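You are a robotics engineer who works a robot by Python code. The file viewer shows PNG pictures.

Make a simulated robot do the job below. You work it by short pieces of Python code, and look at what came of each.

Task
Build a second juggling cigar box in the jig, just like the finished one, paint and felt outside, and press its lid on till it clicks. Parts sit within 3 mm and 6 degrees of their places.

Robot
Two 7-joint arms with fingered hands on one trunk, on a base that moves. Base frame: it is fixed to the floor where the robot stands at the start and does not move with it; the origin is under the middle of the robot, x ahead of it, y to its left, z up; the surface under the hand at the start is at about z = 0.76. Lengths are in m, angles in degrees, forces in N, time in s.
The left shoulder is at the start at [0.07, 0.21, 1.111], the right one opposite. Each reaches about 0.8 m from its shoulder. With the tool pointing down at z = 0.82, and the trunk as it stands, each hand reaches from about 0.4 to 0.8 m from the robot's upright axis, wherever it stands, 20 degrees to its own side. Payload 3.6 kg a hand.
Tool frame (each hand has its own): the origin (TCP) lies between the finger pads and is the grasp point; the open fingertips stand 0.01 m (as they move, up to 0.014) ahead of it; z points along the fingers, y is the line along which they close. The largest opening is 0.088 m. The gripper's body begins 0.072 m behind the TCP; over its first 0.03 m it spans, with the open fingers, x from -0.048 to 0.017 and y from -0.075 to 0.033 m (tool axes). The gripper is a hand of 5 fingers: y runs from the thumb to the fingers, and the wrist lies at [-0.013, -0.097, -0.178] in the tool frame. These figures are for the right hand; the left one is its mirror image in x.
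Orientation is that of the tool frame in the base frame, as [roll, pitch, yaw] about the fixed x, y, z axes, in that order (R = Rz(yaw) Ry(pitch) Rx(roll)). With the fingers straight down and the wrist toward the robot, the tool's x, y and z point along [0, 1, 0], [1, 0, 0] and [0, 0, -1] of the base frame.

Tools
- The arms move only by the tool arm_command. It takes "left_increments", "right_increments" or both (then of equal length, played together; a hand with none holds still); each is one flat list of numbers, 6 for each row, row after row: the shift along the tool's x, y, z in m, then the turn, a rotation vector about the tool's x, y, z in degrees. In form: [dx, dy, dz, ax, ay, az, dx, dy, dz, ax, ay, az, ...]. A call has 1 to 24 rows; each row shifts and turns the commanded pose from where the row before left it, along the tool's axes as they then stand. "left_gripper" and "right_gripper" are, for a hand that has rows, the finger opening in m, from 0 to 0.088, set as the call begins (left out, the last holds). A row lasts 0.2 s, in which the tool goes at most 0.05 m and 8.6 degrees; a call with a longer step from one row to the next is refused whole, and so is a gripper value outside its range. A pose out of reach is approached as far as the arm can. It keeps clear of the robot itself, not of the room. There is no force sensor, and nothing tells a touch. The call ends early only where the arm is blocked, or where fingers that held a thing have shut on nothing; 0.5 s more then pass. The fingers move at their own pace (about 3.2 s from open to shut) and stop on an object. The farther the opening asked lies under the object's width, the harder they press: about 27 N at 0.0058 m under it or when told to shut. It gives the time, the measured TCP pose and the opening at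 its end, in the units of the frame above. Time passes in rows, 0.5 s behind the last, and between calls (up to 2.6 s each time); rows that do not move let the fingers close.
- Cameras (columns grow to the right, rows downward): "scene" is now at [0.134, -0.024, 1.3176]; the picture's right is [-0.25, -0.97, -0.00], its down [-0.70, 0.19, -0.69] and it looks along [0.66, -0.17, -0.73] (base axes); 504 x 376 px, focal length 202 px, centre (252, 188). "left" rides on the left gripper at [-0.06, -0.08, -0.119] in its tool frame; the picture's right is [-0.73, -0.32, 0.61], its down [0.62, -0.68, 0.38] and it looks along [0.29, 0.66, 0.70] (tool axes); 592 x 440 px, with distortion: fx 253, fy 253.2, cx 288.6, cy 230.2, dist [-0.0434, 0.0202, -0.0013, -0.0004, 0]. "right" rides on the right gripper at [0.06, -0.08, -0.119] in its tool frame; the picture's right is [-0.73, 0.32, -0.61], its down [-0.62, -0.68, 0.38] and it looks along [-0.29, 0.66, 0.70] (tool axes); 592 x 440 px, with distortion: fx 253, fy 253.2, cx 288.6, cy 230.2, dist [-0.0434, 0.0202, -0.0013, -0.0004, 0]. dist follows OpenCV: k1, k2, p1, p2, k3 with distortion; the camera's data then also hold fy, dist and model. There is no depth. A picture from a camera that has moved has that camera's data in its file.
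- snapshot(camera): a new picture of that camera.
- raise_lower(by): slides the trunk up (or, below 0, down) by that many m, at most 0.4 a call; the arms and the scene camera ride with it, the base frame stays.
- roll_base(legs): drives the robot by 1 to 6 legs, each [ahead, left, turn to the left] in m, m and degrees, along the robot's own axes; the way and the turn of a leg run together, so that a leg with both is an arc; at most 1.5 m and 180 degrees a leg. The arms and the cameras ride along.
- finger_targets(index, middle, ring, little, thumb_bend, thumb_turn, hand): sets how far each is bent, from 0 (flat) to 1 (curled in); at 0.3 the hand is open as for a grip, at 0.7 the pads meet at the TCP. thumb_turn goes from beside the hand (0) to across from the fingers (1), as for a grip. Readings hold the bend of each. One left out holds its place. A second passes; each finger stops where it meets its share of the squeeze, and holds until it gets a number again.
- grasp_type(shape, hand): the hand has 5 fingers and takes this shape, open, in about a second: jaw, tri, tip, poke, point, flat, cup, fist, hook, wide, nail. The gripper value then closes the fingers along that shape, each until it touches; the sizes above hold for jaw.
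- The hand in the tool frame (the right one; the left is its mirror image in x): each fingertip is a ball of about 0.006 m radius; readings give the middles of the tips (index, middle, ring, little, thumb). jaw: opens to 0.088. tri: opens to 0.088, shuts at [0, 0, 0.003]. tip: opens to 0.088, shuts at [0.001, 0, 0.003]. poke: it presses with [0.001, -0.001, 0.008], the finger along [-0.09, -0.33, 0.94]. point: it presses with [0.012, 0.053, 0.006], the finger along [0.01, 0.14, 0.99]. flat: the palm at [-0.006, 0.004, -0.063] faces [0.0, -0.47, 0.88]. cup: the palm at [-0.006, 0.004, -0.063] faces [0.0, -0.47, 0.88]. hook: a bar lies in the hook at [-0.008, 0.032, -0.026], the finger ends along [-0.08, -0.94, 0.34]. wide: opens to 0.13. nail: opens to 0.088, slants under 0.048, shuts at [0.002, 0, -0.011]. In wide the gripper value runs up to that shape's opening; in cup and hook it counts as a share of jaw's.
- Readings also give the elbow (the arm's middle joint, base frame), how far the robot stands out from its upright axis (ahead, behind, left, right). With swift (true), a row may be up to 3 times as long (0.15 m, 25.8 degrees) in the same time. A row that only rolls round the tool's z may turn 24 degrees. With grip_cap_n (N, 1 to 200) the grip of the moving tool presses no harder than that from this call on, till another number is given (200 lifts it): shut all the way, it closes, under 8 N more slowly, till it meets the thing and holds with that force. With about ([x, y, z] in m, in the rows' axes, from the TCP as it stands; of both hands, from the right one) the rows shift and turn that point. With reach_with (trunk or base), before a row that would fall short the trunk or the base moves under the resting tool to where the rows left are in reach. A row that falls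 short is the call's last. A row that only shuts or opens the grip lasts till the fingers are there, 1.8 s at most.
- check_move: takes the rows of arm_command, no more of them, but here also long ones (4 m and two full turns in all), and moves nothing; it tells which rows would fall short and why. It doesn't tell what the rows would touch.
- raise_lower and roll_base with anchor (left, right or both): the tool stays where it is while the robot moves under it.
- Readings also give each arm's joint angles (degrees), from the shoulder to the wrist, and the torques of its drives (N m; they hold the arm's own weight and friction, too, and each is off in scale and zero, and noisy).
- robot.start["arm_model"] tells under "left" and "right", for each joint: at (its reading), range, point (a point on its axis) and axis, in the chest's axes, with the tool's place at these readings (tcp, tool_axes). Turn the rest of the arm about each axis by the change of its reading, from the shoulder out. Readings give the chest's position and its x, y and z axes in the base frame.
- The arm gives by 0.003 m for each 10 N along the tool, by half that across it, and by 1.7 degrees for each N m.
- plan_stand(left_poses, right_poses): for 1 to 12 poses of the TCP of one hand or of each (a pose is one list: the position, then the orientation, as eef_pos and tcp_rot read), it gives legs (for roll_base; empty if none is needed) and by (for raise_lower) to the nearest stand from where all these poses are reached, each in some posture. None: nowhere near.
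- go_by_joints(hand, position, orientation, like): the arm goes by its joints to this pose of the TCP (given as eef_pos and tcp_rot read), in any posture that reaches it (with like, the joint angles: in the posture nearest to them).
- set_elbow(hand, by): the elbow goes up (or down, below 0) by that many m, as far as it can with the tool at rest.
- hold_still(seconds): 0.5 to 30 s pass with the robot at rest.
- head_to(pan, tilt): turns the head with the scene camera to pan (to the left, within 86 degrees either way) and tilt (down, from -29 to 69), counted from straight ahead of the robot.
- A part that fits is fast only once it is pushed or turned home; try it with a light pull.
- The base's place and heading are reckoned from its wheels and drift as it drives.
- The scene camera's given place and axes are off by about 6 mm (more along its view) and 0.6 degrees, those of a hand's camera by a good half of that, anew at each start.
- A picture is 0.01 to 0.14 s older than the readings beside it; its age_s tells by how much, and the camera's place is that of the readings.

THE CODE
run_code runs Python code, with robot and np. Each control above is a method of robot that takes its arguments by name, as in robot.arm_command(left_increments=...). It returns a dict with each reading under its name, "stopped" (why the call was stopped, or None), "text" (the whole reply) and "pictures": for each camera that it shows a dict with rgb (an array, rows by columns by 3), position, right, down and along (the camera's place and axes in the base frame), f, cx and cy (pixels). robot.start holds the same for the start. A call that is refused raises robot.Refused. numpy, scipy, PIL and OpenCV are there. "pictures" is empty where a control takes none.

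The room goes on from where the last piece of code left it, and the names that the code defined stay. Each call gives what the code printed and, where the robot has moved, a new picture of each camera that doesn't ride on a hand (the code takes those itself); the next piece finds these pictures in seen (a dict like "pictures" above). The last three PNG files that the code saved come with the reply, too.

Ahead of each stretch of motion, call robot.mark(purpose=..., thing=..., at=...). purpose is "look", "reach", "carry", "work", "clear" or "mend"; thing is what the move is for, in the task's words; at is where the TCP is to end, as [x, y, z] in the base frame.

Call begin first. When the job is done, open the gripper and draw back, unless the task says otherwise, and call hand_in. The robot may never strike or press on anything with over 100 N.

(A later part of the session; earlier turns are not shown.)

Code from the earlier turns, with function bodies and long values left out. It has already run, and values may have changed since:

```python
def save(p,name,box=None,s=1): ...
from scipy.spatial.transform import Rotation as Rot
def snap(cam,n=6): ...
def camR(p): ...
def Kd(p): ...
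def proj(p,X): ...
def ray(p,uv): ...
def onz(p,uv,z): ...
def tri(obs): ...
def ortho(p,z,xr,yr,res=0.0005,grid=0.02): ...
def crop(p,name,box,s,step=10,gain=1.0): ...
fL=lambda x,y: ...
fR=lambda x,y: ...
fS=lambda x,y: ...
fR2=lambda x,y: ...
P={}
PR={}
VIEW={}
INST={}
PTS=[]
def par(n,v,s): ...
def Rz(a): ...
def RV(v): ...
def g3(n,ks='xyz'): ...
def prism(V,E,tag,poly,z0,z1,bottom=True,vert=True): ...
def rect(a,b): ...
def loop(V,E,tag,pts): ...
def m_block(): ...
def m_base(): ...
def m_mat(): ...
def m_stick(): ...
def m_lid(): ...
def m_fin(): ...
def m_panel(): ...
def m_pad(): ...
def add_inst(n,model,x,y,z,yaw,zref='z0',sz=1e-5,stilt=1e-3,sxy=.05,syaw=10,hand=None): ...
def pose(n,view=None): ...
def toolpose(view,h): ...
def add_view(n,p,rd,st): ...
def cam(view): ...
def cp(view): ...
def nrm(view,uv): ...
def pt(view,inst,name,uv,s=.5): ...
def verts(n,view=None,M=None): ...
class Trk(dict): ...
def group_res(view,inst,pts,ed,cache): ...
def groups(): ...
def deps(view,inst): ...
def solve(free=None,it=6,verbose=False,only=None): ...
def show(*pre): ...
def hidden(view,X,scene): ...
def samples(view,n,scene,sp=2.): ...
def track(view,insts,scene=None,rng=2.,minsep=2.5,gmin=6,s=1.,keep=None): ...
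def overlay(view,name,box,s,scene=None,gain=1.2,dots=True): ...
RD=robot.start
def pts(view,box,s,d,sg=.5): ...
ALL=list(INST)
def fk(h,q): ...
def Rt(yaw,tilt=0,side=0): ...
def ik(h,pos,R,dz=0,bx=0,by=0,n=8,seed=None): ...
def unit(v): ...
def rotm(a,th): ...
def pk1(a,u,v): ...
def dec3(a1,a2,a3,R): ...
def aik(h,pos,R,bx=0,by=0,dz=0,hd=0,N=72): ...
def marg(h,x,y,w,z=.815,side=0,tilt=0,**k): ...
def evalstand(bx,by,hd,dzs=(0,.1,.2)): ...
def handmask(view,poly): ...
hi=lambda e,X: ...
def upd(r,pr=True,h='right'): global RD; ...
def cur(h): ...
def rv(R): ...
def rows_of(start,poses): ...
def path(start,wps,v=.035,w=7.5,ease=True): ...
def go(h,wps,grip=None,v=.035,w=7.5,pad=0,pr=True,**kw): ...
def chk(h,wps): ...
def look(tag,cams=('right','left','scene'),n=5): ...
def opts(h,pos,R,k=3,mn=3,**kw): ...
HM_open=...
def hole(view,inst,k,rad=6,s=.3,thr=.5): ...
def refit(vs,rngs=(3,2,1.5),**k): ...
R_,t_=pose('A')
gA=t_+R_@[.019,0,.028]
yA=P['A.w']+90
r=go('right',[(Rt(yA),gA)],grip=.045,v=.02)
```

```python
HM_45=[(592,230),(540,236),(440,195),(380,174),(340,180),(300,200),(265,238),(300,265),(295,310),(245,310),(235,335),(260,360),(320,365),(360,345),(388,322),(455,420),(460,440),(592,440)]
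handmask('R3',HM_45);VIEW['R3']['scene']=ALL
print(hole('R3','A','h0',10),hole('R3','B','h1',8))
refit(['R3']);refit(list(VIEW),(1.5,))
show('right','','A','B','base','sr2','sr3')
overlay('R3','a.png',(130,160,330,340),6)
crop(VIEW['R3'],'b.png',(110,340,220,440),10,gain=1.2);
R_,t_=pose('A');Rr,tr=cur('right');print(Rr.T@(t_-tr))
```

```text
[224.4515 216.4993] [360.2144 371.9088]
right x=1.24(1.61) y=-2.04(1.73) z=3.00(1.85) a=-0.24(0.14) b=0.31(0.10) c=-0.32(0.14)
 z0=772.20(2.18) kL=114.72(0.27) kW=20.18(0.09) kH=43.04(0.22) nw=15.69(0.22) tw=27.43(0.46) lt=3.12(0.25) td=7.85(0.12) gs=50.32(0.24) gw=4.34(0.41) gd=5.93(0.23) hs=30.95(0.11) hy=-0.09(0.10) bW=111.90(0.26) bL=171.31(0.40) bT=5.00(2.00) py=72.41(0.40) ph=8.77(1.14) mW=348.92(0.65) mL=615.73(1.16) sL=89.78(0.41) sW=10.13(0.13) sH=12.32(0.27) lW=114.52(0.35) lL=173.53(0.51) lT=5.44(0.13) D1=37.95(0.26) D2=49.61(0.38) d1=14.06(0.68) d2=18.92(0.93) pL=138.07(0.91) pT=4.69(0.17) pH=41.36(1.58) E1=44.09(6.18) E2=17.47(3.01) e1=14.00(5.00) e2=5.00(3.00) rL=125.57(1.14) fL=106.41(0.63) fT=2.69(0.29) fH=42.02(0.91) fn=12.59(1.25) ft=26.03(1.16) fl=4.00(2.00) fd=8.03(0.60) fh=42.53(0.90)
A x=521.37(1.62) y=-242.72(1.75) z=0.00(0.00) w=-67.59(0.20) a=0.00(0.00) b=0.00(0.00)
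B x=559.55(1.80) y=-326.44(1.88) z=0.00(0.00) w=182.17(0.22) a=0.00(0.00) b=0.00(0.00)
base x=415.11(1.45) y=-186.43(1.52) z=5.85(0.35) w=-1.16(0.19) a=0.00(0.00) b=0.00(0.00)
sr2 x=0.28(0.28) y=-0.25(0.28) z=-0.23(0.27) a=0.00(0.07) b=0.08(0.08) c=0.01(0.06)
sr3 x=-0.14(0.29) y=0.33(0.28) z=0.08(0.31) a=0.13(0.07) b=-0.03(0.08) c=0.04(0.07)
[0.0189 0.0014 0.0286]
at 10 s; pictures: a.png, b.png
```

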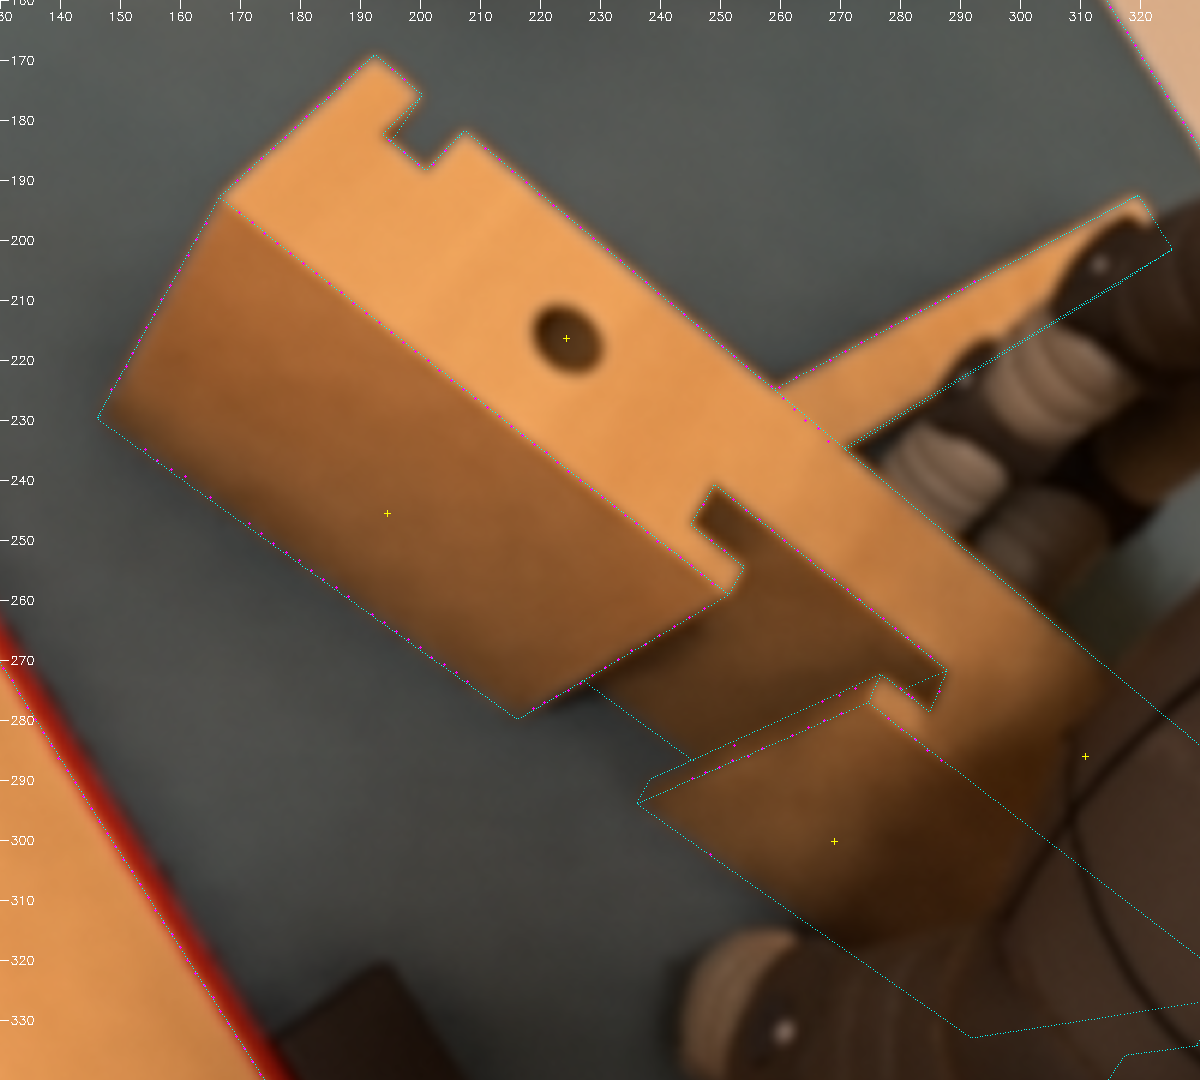

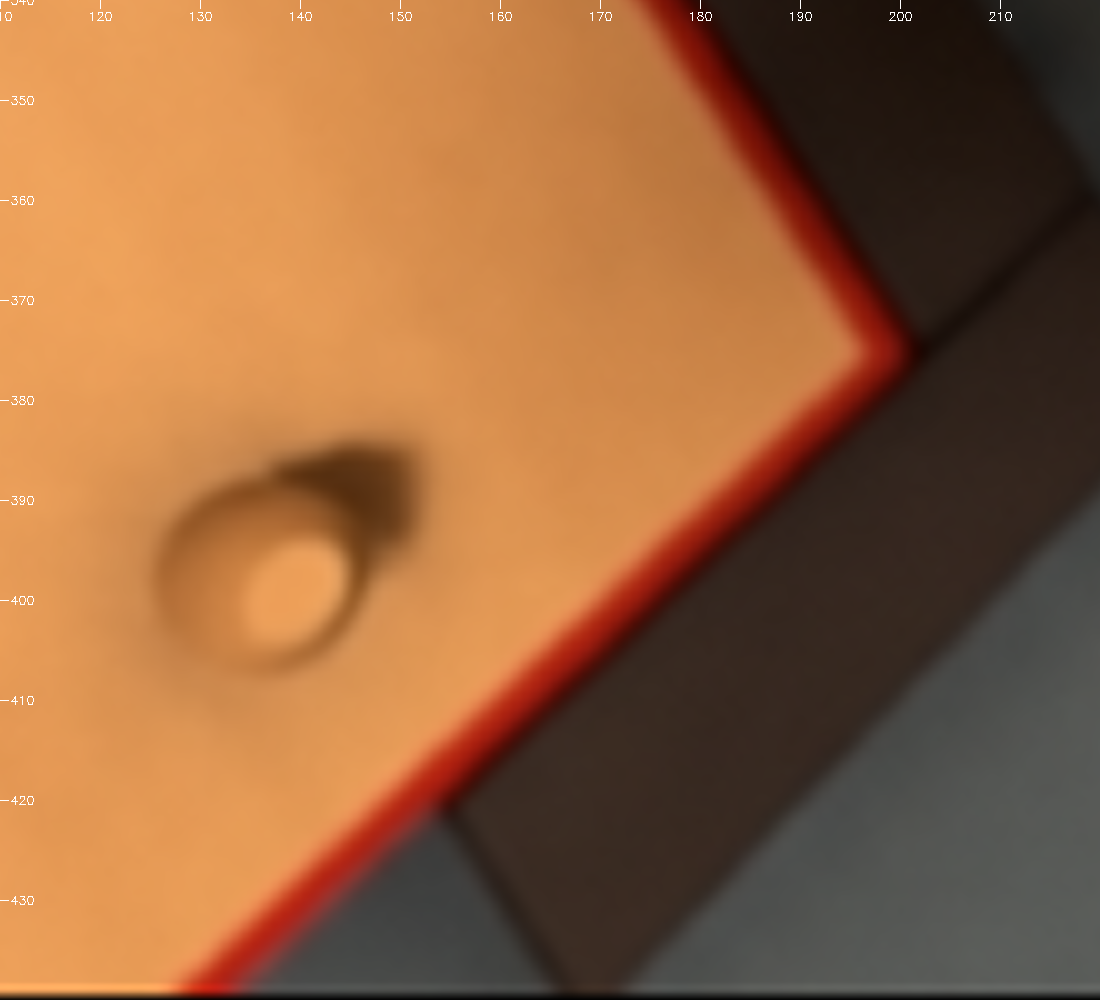

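```python
par('px',.031,.005)
def m_base():
    a,b,T=P['bW']/2,P['bL']/2,P['bT'];V={};E=[];prism(V,E,'',rect(a,b),-T,0,False,False)
    for i,(x,y) in enumerate(rect(P['px'],P['py'])): V[f'p{i}']=(x,y,P['ph']);V[f'pb{i}']=(x,y,0)
    return V,E,[(-a,a,-b,b,-T,0)]
INST['base']['model']=m_base
pt('R3','base','p1',(139.4,399.0),.4);pt('R3','base','pb1',(136,397.5),.6);pt('R2','base','p1',(111,389.3),.4)
solve(it=3);show('')
r=upd(robot.arm_command(right_increments=[0,.001,0,0,0,0]+[0.]*6*4,right_gripper=0.0))
print(r['right_fingertips'],r['right_bend'])
look('4',('right',))
overlay('R4','a.png',(110,140,370,380),4.5,ALL);
```

```text
z0=772.20(2.18) kL=114.74(0.27) kW=20.19(0.09) kH=43.02(0.22) nw=15.69(0.22) tw=27.43(0.46) lt=3.13(0.25) td=7.85(0.12) gs=50.33(0.24) gw=4.34(0.41) gd=5.93(0.23) hs=30.95(0.11) hy=-0.09(0.10) bW=111.90(0.26) bL=171.20(0.40) bT=5.00(2.00) py=73.64(0.23) ph=10.89(0.76) mW=348.91(0.65) mL=615.72(1.16) sL=89.79(0.41) sW=10.13(0.13) sH=12.32(0.27) lW=114.53(0.35) lL=173.51(0.51) lT=5.45(0.13) D1=37.96(0.26) D2=49.59(0.38) d1=14.06(0.68) d2=18.91(0.93) pL=138.05(0.91) pT=4.69(0.17) pH=41.39(1.58) E1=44.09(6.18) E2=17.48(3.01) e1=14.00(5.00) e2=5.00(3.00) rL=125.57(1.14) fL=106.41(0.63) fT=2.70(0.28) fH=42.00(0.91) fn=12.59(1.25) ft=26.00(1.16) fl=4.00(2.00) fd=8.00(0.60) fh=42.55(0.90) px=31.41(0.14)
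t 11.2 stopped None right [0.5277, -0.2603, 0.801] [180.0, 0.0, 112.5] w 0.0179 
  q [50.4, 56.7, -82.2, 92.2, 46.9, -31.3, 30.2] tau [15.17, 4.41, 4.26, 1.19, -0.19, 0.29, 0.0] chest [0.0035, -0.002, 1.2298]
[[0.0072, 0.0135, 0.0027], [-0.0065, 0.0128, 0.0033], [-0.0209, -0.0056, -0.0475], [-0.0313, -0.0072, -0.0524], [0.0002, -0.0174, 0.0026]] [0.63, 0.64, 0.95, 0.96, 0.61, 1.0]
at 11 s; pictures: scene, a.png
```

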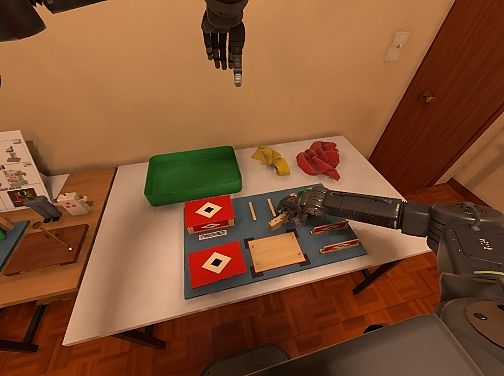

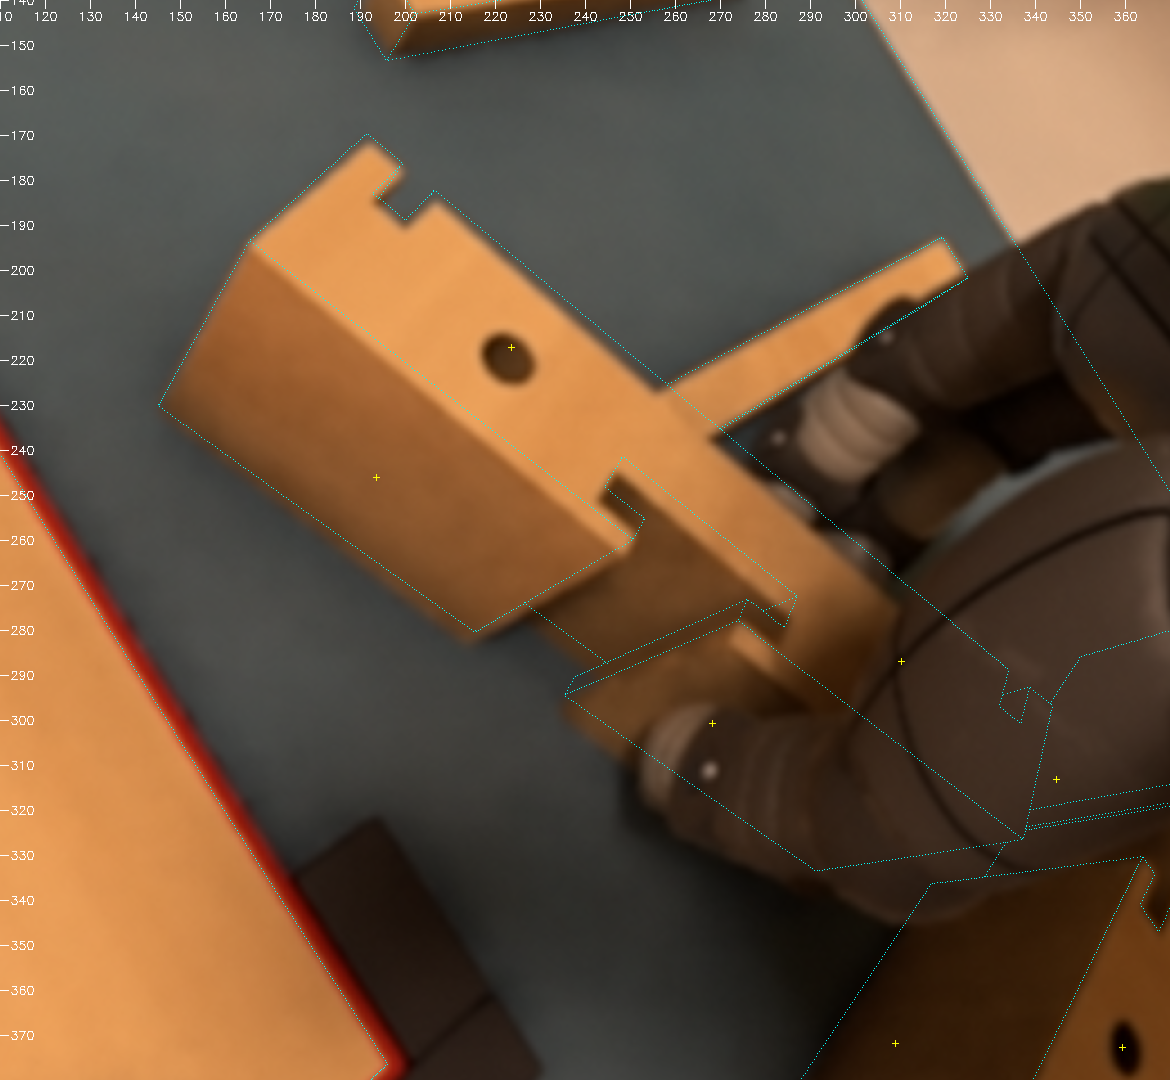

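```python
def setpose(n,R,t,prior=True):
    w=np.degrees(np.arctan2(R[1,0]-R[0,1],R[0,0]+R[1,1]));ab=rv(Rz(-w)@R);I=INST[n];t=np.array(t)-[0,0,P[I['zref']] if I['zref'] else 0]
    for k,v in zip('xyzwab',[*t,w,ab[0],ab[1]]):
        P[n+'.'+k]=float(v)
        if prior:PR[n+'.'+k]=(float(v),PR[n+'.'+k][1])
def hold(new,old,h,tp=None):
    tp=tp or cur(h);R,t=pose(old,tp);add_inst(new,INST[old]['model'],0,0,0,0,zref=None,sz=.004,stilt=4,sxy=.004,syaw=4,hand=(h,tp));setpose(new,R,t)
def inhand(n):
    h,(Rr,tr)=INST[n]['hand'];R,t=pose(n);return Rr.T@R,Rr.T@(t-tr)
def tool_for(n,R,t):
    Ro,to=inhand(n);Rr=R@Ro.T;return Rr,np.array(t)-Rr@to
def seat(kind,up=0):
    Rb,tb=pose('base');w,x,y={'A':(0,0,-P['py']),'B':(180,0,P['py'])}[kind]
    return Rb@Rz(w),tb+Rb@[x,y,up]
HM_20=[(592,230),(540,236),(440,195),(380,174),(340,180),(300,203),(268,236),(290,250),(308,268),(296,294),(258,292),(246,312),(262,338),(320,352),(360,340),(388,322),(455,420),(460,440),(592,440)]
hold('Ah','A','right');ALL=[n for n in ALL if n!='A']
handmask('R4',HM_20);VIEW['R4']['scene']=ALL+['Ah']
print(hole('R4','Ah','h0',10));refit(['R4'],(5,3,1.5));show('Ah');print(inhand('Ah'))
Rg,tg=tool_for('Ah',*seat('A',.022));print(Rot.from_matrix(Rg).as_euler('xyz',degrees=True),tg)
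R_,t_=cur('right');wp=[(R_,t_+[0,0,.025]),(R_@RV([0,0,-10]),t_+[-.02,0,.04]),(Rg,tg)];print(chk('right',wp))
```

```text
[222.7512 219.7339]
Ah x=519.84(1.47) y=-243.88(1.58) z=772.02(1.88) w=-69.70(0.32) a=0.27(0.23) b=-0.08(0.34)
(array([[-0.9993, -0.0383,  0.0016],
       [-0.0383,  0.9993, -0.0047],
       [-0.0015, -0.0047, -1.    ]]), array([ 0.0182, -0.001 ,  0.029 ]))
[-179.7329   -0.0939 -178.9481] [ 0.4324 -0.2586  0.829 ]
every row is in reach
right fingertips at the last pose, as now bent (base frame): [[0.426, -0.244, 0.826], [0.441, -0.245, 0.826], [0.455, -0.263, 0.876], [0.465, -0.264, 0.881], [0.434, -0.275, 0.826]]
at 11 s; pictures: scene
```

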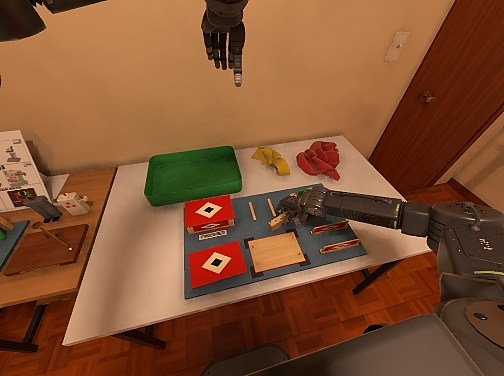

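```python
robot.mark(purpose='carry',thing='end block',at=[float(x) for x in tg-[0,0,.022]])
r=go('right',wp,v=.025,w=7)
print(r['right_fingertips'])
look('5',('right','scene'))
VIEW['R5']['scene']=ALL+['Ah']
overlay('R5','a.png',(0,0,592,440),2);
```

```text
t 14.3 stopped None right [0.4335, -0.2583, 0.8288] [180.0, -0.4, -178.9] w 0.0104 
  q [54.4, 62.2, -83.1, 91.4, 112.6, -52.7, -80.5] tau [15.55, 3.86, 4.32, 0.86, 0.47, -0.01, 0.02] chest [0.0035, -0.0023, 1.2301]
[[0.0065, 0.0063, 0.0015], [-0.005, 0.0136, 0.0036], [-0.0209, -0.0042, -0.0548], [-0.0302, -0.0047, -0.0586], [-0.0157, -0.01, -0.0012]]
at 14 s; pictures: scene, a.png
```

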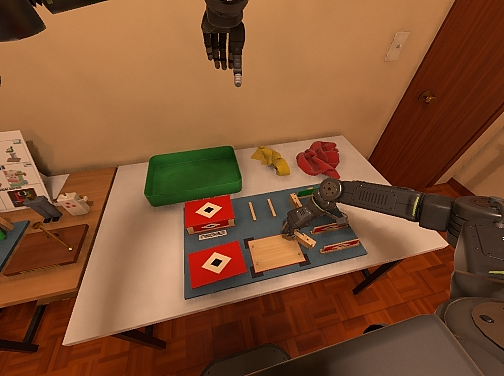

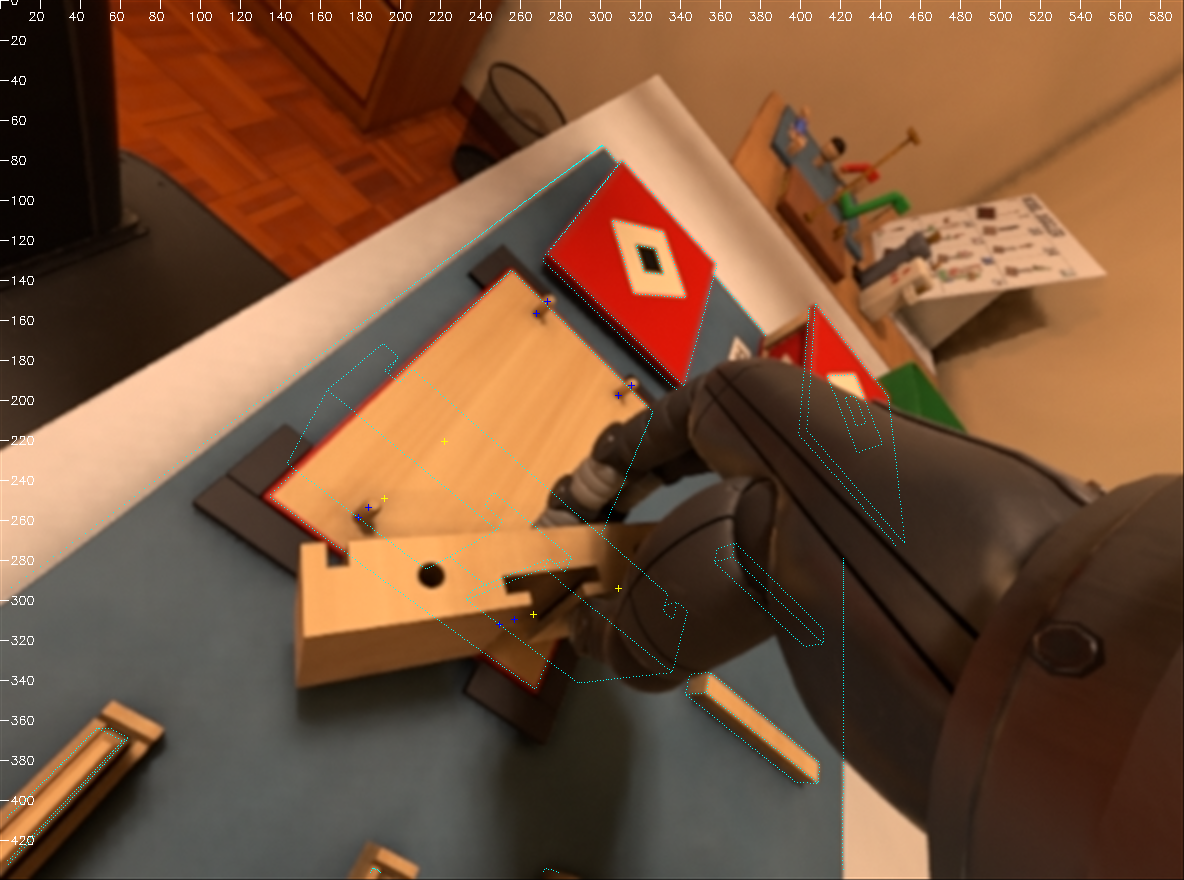

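```python
print(RD['right_bend'])
crop(VIEW['R5'],'a.png',(130,200,370,380),5,gain=1.8);crop(VIEW['S5'],'b.png',(240,180,360,280),9,gain=1.3)
p=snap('right');crop(p,'c.png',(130,200,370,380),5,gain=1.8);print(np.abs(p['f32']-VIEW['R5']['f32']).mean())
```

```text
[0.71, 0.62, 1.0, 1.0, 0.63, 1.0]
3.4026177
at 14 s; pictures: a.png, b.png, c.png
```

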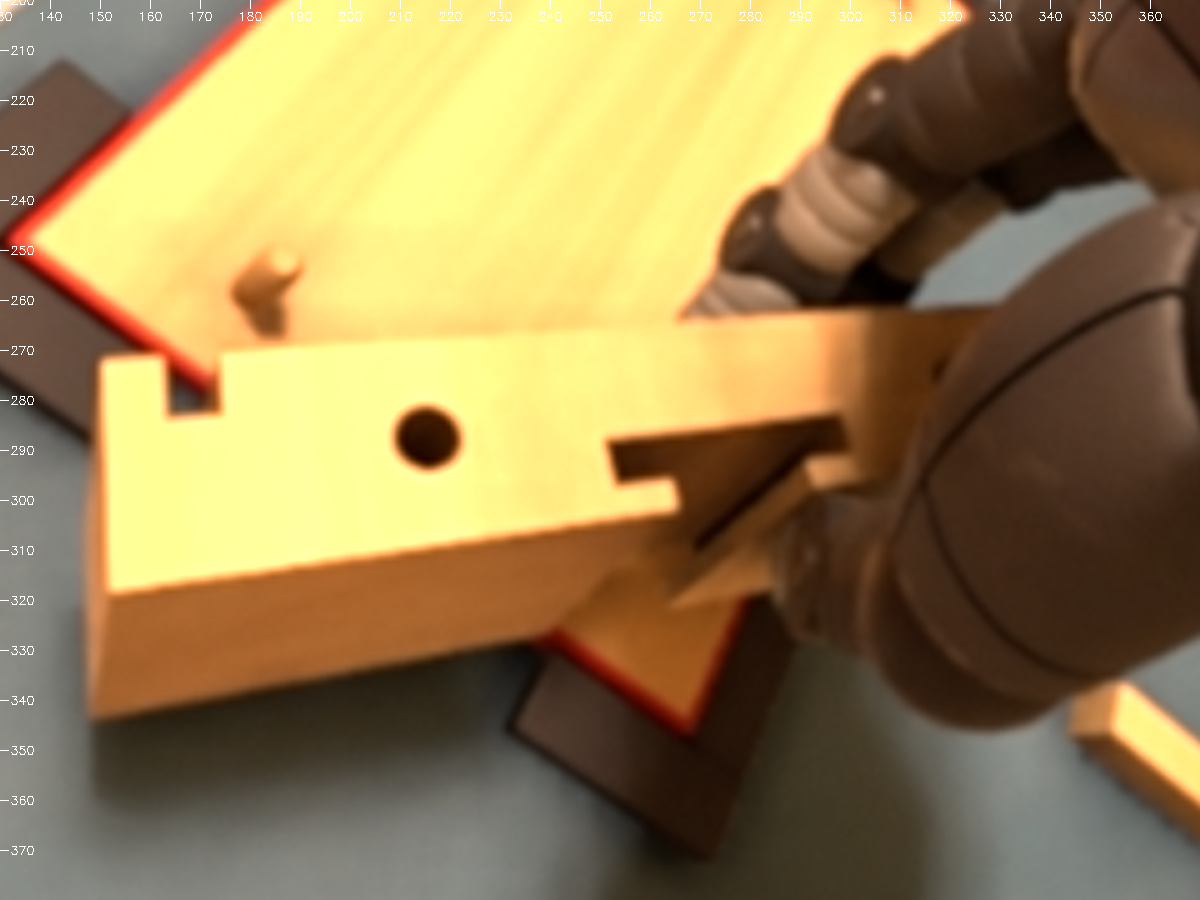

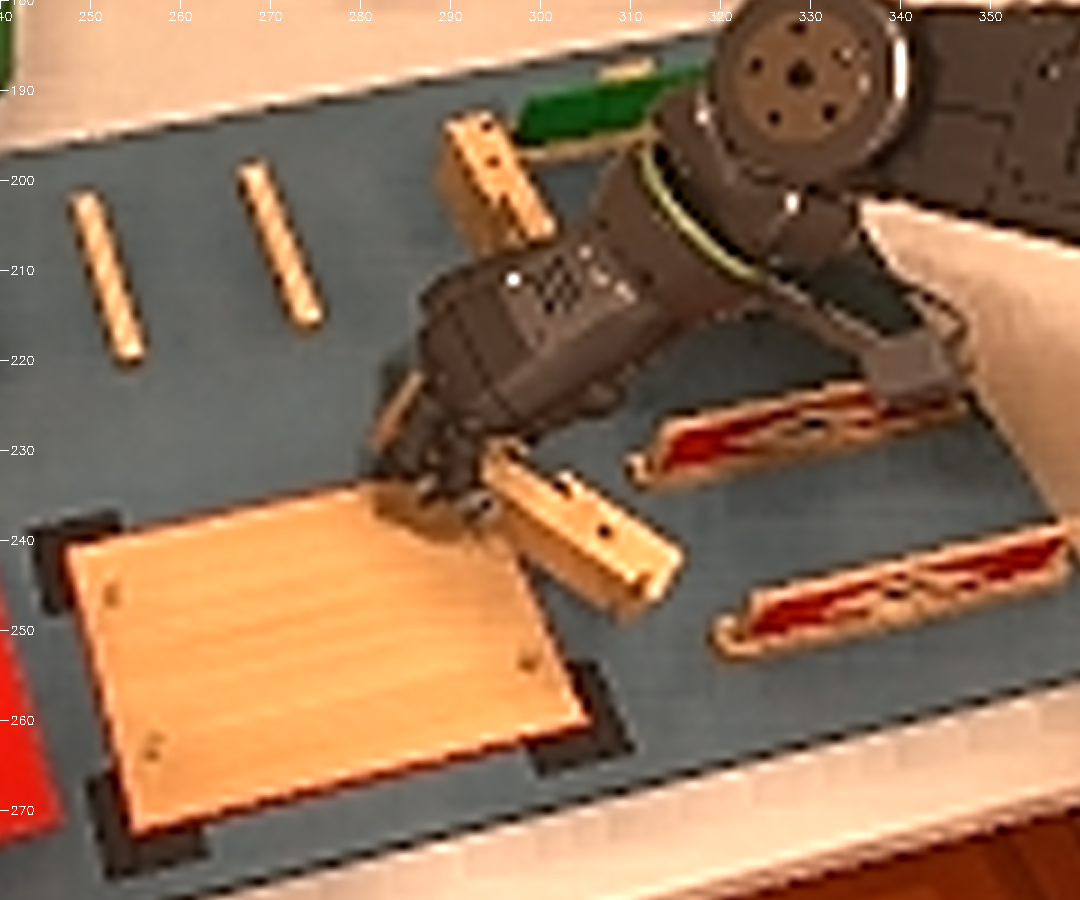

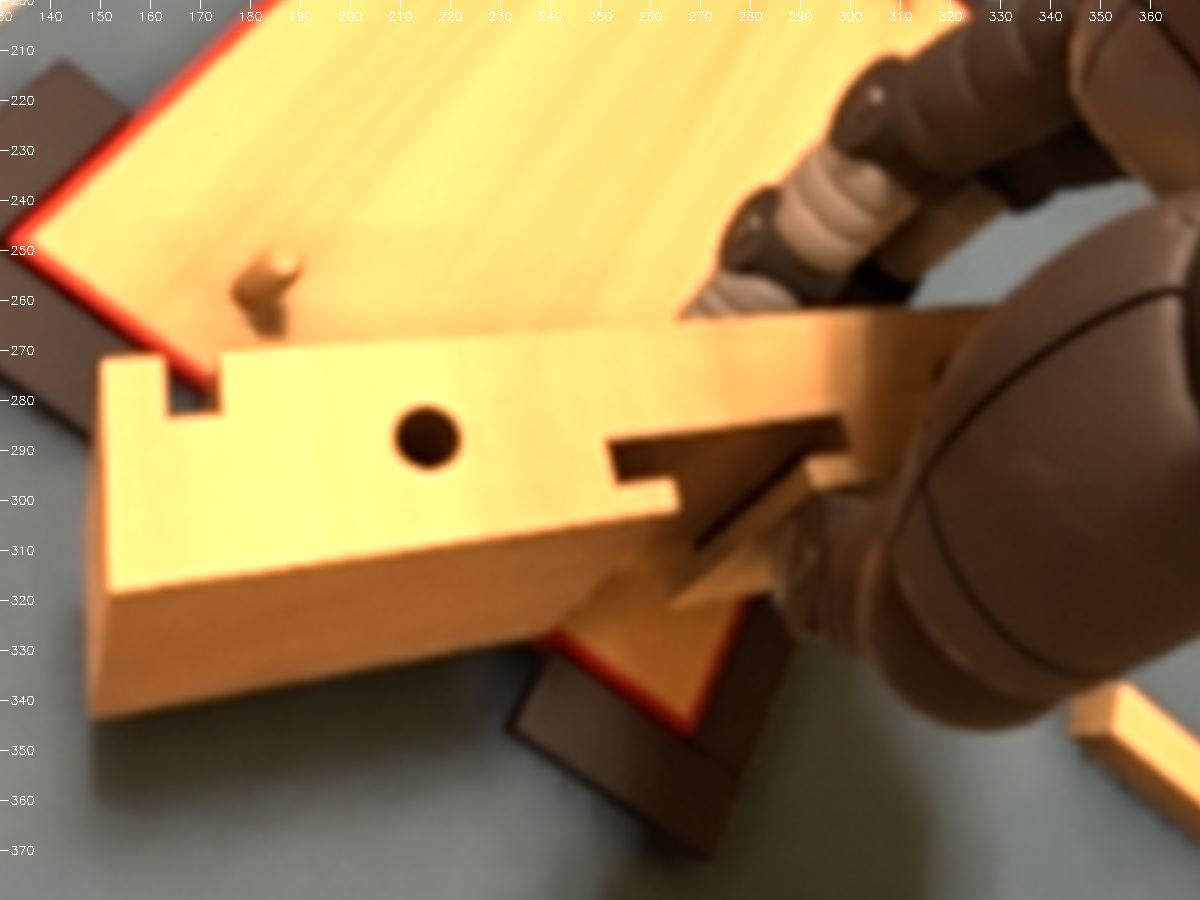

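```python
hold('Ah2','Ah','right');R,t=pose('Ah2');setpose('Ah2',Rz(36)@R,t+[.003,-.01,0])
for k in 'xyz':PR['Ah2.'+k]=(P['Ah2.'+k],.02)
for k in 'wab':PR['Ah2.'+k]=(P['Ah2.'+k],15)
pts('R5',(130,200),5,{'Ah2':dict(h0=(428,437),t0=(107,593),t19=(100,358),b0=(90,720),t1=(679,510),t4=(607,439),t5=(840,414)),'base':dict(p0=(284,264))})
pts('S5',(240,180),9,{'Ah2':dict(h0=(604,531),t0=(683,557))},.7)
handmask('R5',[(592,230),(540,236),(440,195),(380,174),(340,180),(300,205),(262,262),(325,262),(310,296),(283,297),(282,322),(300,340),(340,352),(388,322),(455,420),(460,440),(592,440)])
handmask('S5',[(278,238),(283,210),(310,195),(320,170),(504,170),(504,260),(350,225),(330,225),(310,228),(295,230),(298,241)])
VIEW['R5']['scene']=VIEW['S5']['scene']=ALL+['Ah2']
solve(it=4);refit(['R5','S5']);refit(list(VIEW),(1.5,))
show('right','','Ah2','B','base','sr5');print(inhand('Ah2'))
overlay('R5','a.png',(110,110,370,380),4.4)
Rg,tg=tool_for('Ah2',*seat('A',.016));print(Rot.from_matrix(Rg).as_euler('xyz',degrees=True),tg,chk('right',[(Rg,tg)]))
```

```text
right x=1.22(1.14) y=-3.14(0.80) z=3.76(1.28) a=-0.24(0.10) b=0.21(0.07) c=-0.30(0.10)
 z0=770.89(1.86) kL=114.95(0.21) kW=20.15(0.06) kH=43.68(0.18) nw=15.80(0.17) tw=27.53(0.25) lt=3.16(0.14) td=7.87(0.08) gs=50.41(0.15) gw=4.33(0.23) gd=5.88(0.17) hs=30.98(0.09) hy=-0.08(0.08) bW=112.24(0.18) bL=171.32(0.29) bT=5.00(2.00) py=73.52(0.17) ph=12.38(0.50) mW=349.24(0.43) mL=617.20(0.84) sL=89.82(0.36) sW=10.22(0.10) sH=12.79(0.19) lW=114.86(0.28) lL=173.87(0.41) lT=5.53(0.10) D1=38.09(0.25) D2=49.73(0.37) d1=14.08(0.68) d2=18.84(0.93) pL=138.18(0.85) pT=4.69(0.17) pH=41.83(1.33) E1=44.09(6.08) E2=17.58(3.00) e1=14.00(5.00) e2=5.00(3.00) rL=125.77(1.15) fL=106.52(0.60) fT=2.58(0.21) fH=42.44(0.90) fn=12.53(1.24) ft=26.21(1.11) fl=5.14(0.79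) fd=7.96(0.55) fh=42.92(0.87) px=31.50(0.12)
Ah2 x=434.65(0.43) y=-267.83(0.41) z=797.88(1.85) w=38.50(0.17) a=-10.77(0.15) b=-8.83(0.19)
B x=560.65(0.46) y=-325.59(0.52) z=0.00(0.00) w=182.16(0.16) a=0.00(0.00) b=0.00(0.00)
base x=415.61(0.44) y=-185.36(0.40) z=7.16(0.25) w=-1.13(0.13) a=0.00(0.00) b=0.00(0.00)
sr5 x=-0.03(0.39) y=-0.01(0.39) z=0.55(0.27) a=0.07(0.07) b=-0.01(0.07) c=0.01(0.06)
(array([[-0.7751,  0.584 ,  0.2411],
       [ 0.6117,  0.7892,  0.0552],
       [-0.1581,  0.1903, -0.9689]]), array([-0.0012, -0.0095,  0.0309]))
[176.7418 -13.9535 141.8756] [ 0.424  -0.2567  0.8248] every row is in reach
right fingertips at the last pose, as now bent (base frame): [[0.423, -0.246, 0.825], [0.436, -0.248, 0.821], [0.446, -0.282, 0.873], [0.454, -0.29, 0.875], [0.43, -0.274, 0.822]]
at 14 s; pictures: scene, a.png
```

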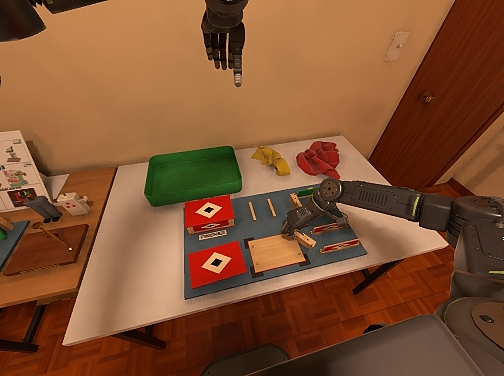

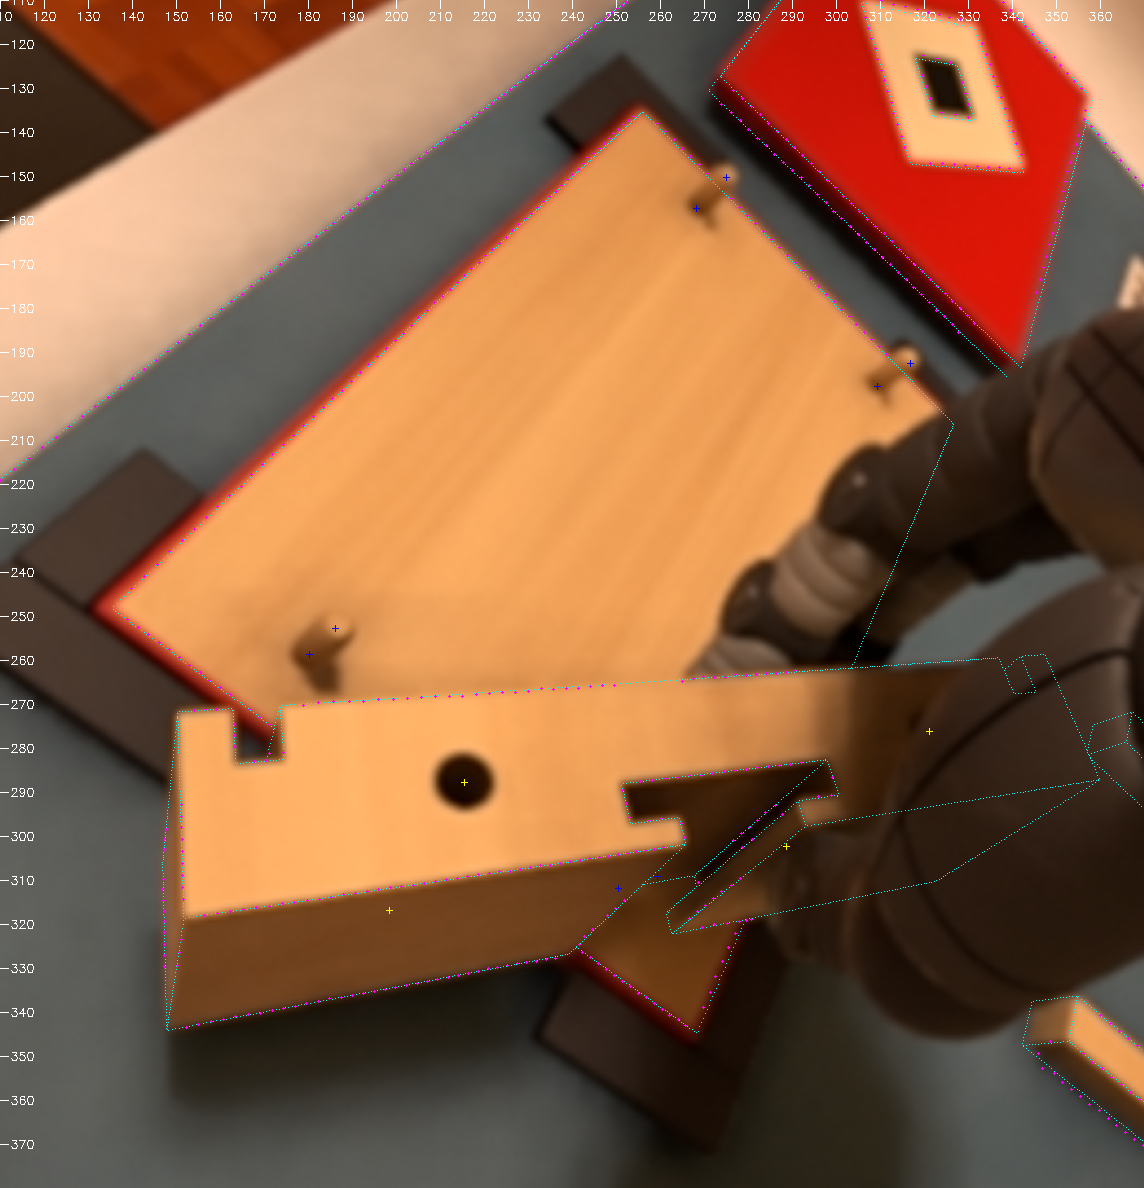

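```python
R,t=pose('Ah2');mid=tool_for('Ah2',Rz(24)@RV([-4,-2,0]),[.428,-.265,.803])
Rg,tg=tool_for('Ah2',*seat('A',.018))
robot.mark(purpose='mend',thing='end block',at=[float(x) for x in tg])
r=go('right',[mid,(Rg,tg)],v=.02,w=6)
print(r['right_fingertips'])
look('6',('right','scene'))
VIEW['R6']['scene']=VIEW['S6']['scene']=ALL+['Ah2']
overlay('R6','a.png',(60,110,370,400),4);overlay('S6','b.png',(230,170,380,290),8);
```

```text
t 16.5 stopped None right [0.4249, -0.2612, 0.8279] [177.6, -13.3, 142.3] w 0.0104 
  q [51.2, 69.3, -85.9, 98.1, 113.6, -32.3, -45.6] tau [10.58, 0.31, 3.92, 3.69, 2.49, 0.43, 0.4] chest [0.0026, -0.0045, 1.2309]
[[0.0064, 0.0096, 0.0026], [-0.0062, 0.0144, 0.0058], [-0.0212, -0.004, -0.0552], [-0.0302, -0.0047, -0.0586], [-0.0092, -0.0152, 0.0017]]
at 17 s; pictures: scene, a.png, b.png
```

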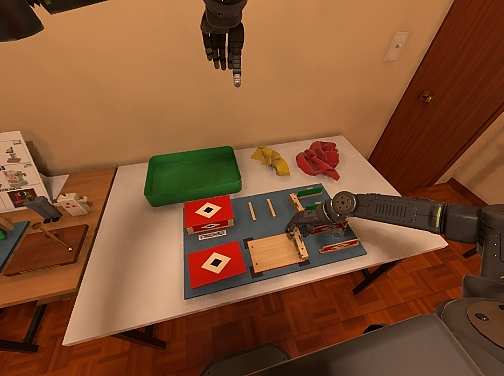

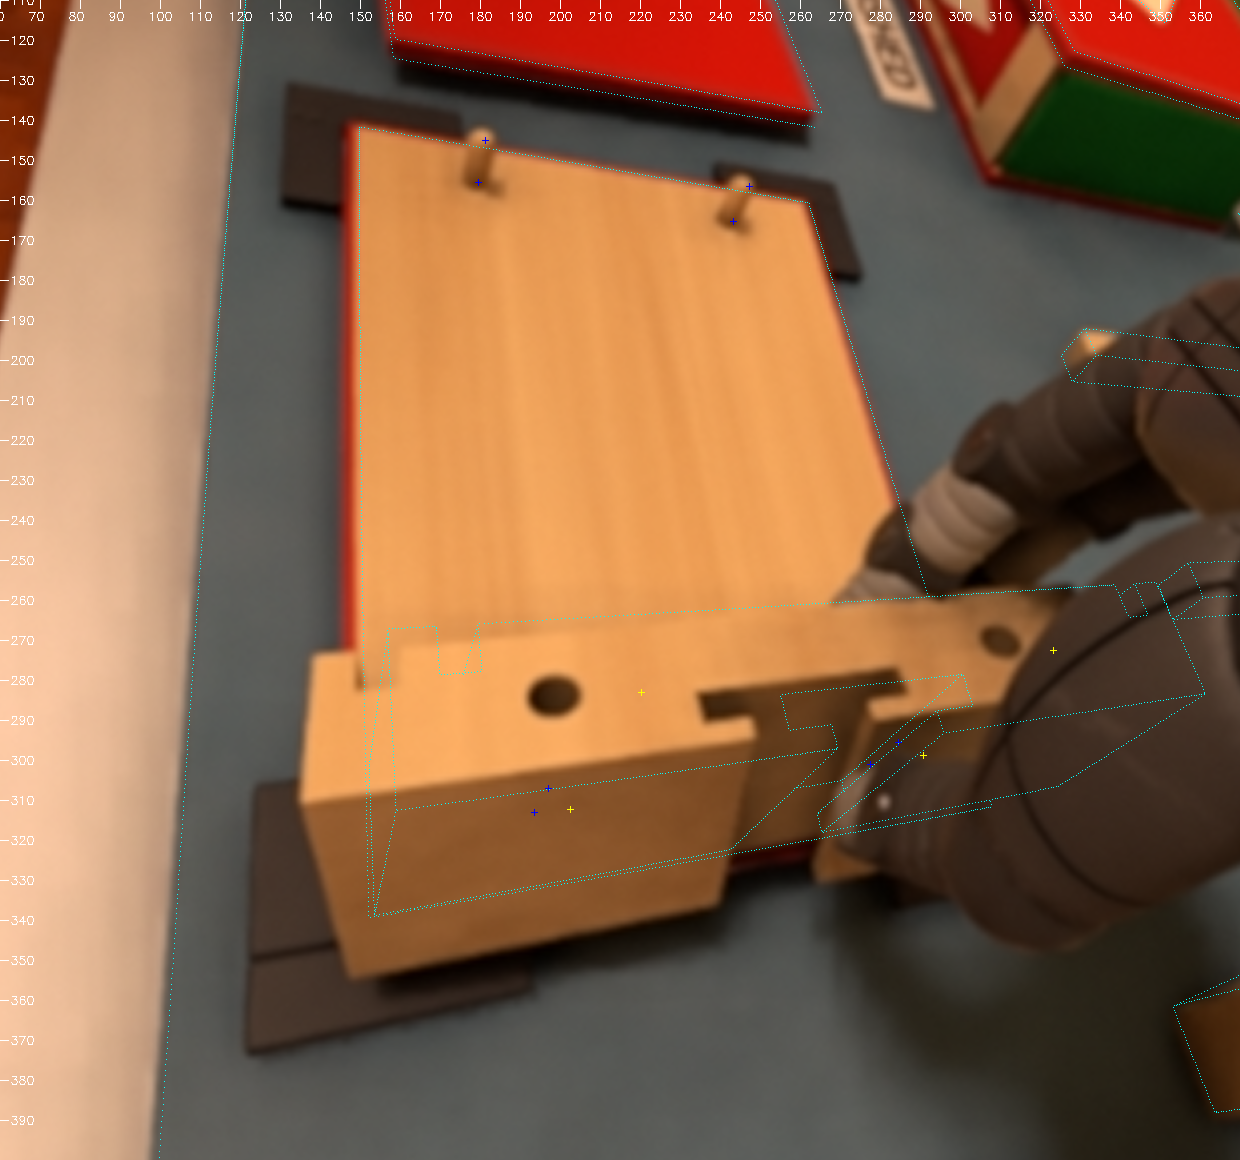

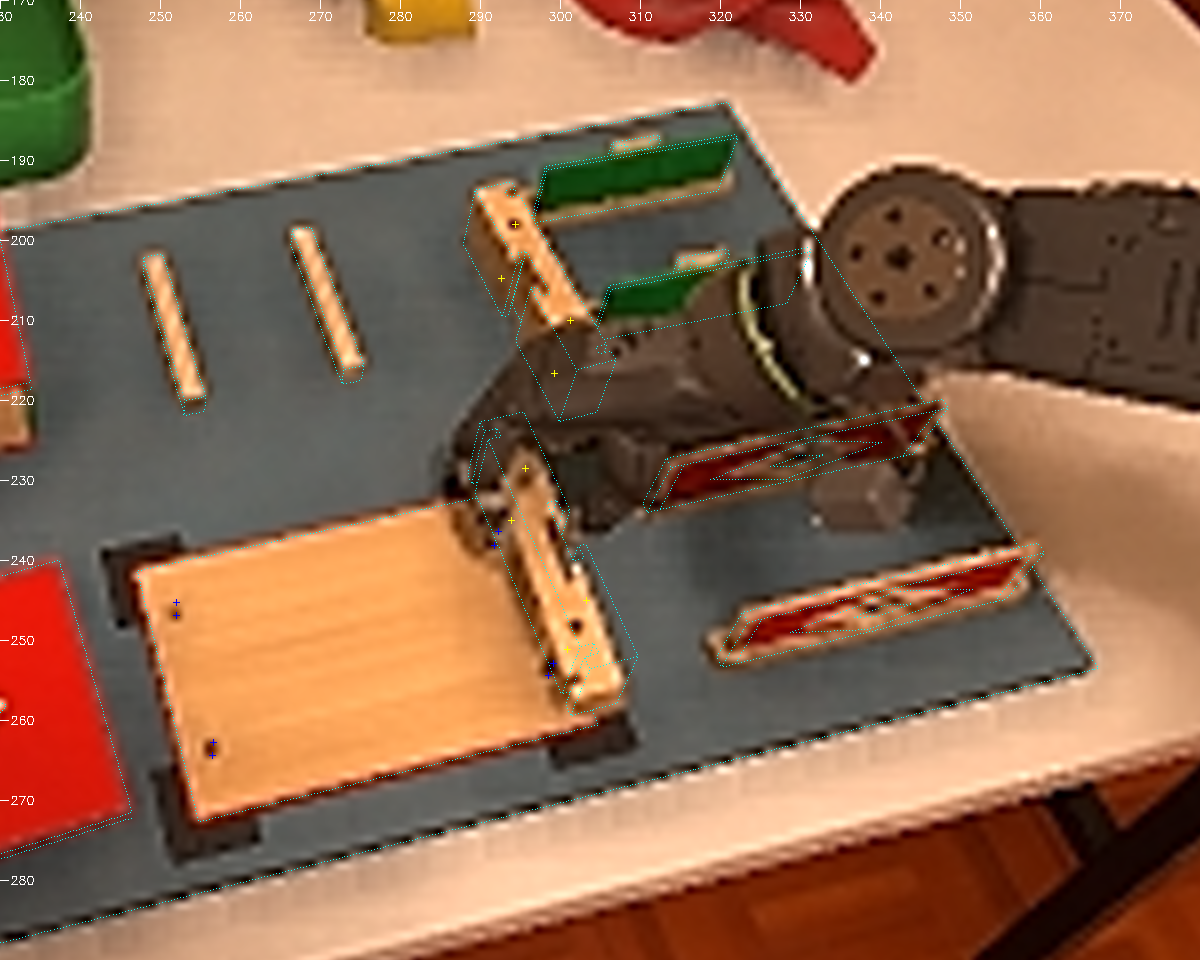

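```python
def loosen(n,s=.02,a=15):
    for k in 'xyz':PR[n+'.'+k]=(P[n+'.'+k],s)
    for k in 'wab':PR[n+'.'+k]=(P[n+'.'+k],a)
hold('Ah3','Ah2','right');loosen('Ah3')
pts('R6',(60,110),4,{'Ah3':dict(h0=(553,696),h1=(1000,641),t0=(299,802),t19=(312,654),b0=(350,980),t1=(756,738),t4=(695,692),t5=(897,667),b1=(720,903),b8=(815,883)),'base':dict(p3=(481,135),p2=(742,181))})
pts('S6',(230,170),8,{'Ah3':dict(h0=(576,626))},.7)
handmask('R6',[(592,230),(540,236),(440,195),(380,174),(340,180),(300,205),(262,262),(325,258),(308,296),(268,297),(265,322),(300,340),(340,352),(388,322),(455,420),(460,440),(592,440)])
handmask('S6',[(283,232),(290,212),(315,203),(335,185),(504,170),(504,260),(350,240),(305,240),(298,224),(292,240)])
VIEW['R6']['scene']=VIEW['S6']['scene']=ALL+['Ah3']
for k in 'xyz':PR['sr6.'+k]=(0,.002)
for k in 'abc':PR['sr6.'+k]=(0,.6)
solve(it=4);refit(['R6','S6'])
show('right','Ah3','base','sr6');print(inhand('Ah3'))
def relbase(n,view,ks):
    Rb,tb=pose('base');W=verts(n,view)
    for k in ks:print(k,(Rb.T@(W[k]-tb)*1000).round(1),end='; ')
    print()
relbase('Ah3','R6',['hb0','hb1','b0','b9','b10','b19','h0','h1']);relbase('Ah2','R5',['hb0','hb1','b0','b9','b10','b19','h0','h1'])
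overlay('R6','a.png',(60,110,370,400),4);overlay('S6','b.png',(230,170,380,290),8);
```

```text
right x=1.35(1.11) y=-3.19(0.78) z=3.69(1.25) a=-0.23(0.09) b=0.21(0.07) c=-0.29(0.10)
Ah3 x=412.50(0.48) y=-272.16(0.50) z=794.54(1.77) w=-3.34(0.19) a=-15.74(0.18) b=-8.44(0.24)
base x=415.64(0.43) y=-185.28(0.40) z=7.15(0.22) w=-1.12(0.13) a=0.00(0.00) b=0.00(0.00)
sr6 x=1.15(0.36) y=-1.22(0.46) z=0.96(0.29) a=0.09(0.07) b=0.10(0.09) c=0.11(0.06)
(array([[-0.7503,  0.4504,  0.4839],
       [ 0.5881,  0.7891,  0.1773],
       [-0.302 ,  0.4176, -0.857 ]]), array([-0.0047, -0.0176,  0.0325]))
hb0 [-31.  -87.7  12.9]; hb1 [ 30.4 -88.7  21.8]; b0 [-57.7 -96.8  11.8]; b9 [ 56.  -98.7  28.3]; b10 [ 57.2 -79.4  22.9]; b19 [-56.6 -77.5   6.4]; h0 [-36.8 -75.7  54.5]; h1 [ 24.5 -76.7  63.4]; 
hb0 [  -2.6 -102.    15.5]; hb1 [ 44.  -62.3  25. ]; b0 [ -16.4 -126.6   13.3]; b9 [ 70.1 -52.9  31. ]; b10 [ 57.7 -37.5  27.2]; b19 [ -28.8 -111.2    9.5]; h0 [ -13.  -100.    57.9]; h1 [ 33.6 -60.3  67.4];
at 17 s; pictures: a.png, b.png
```

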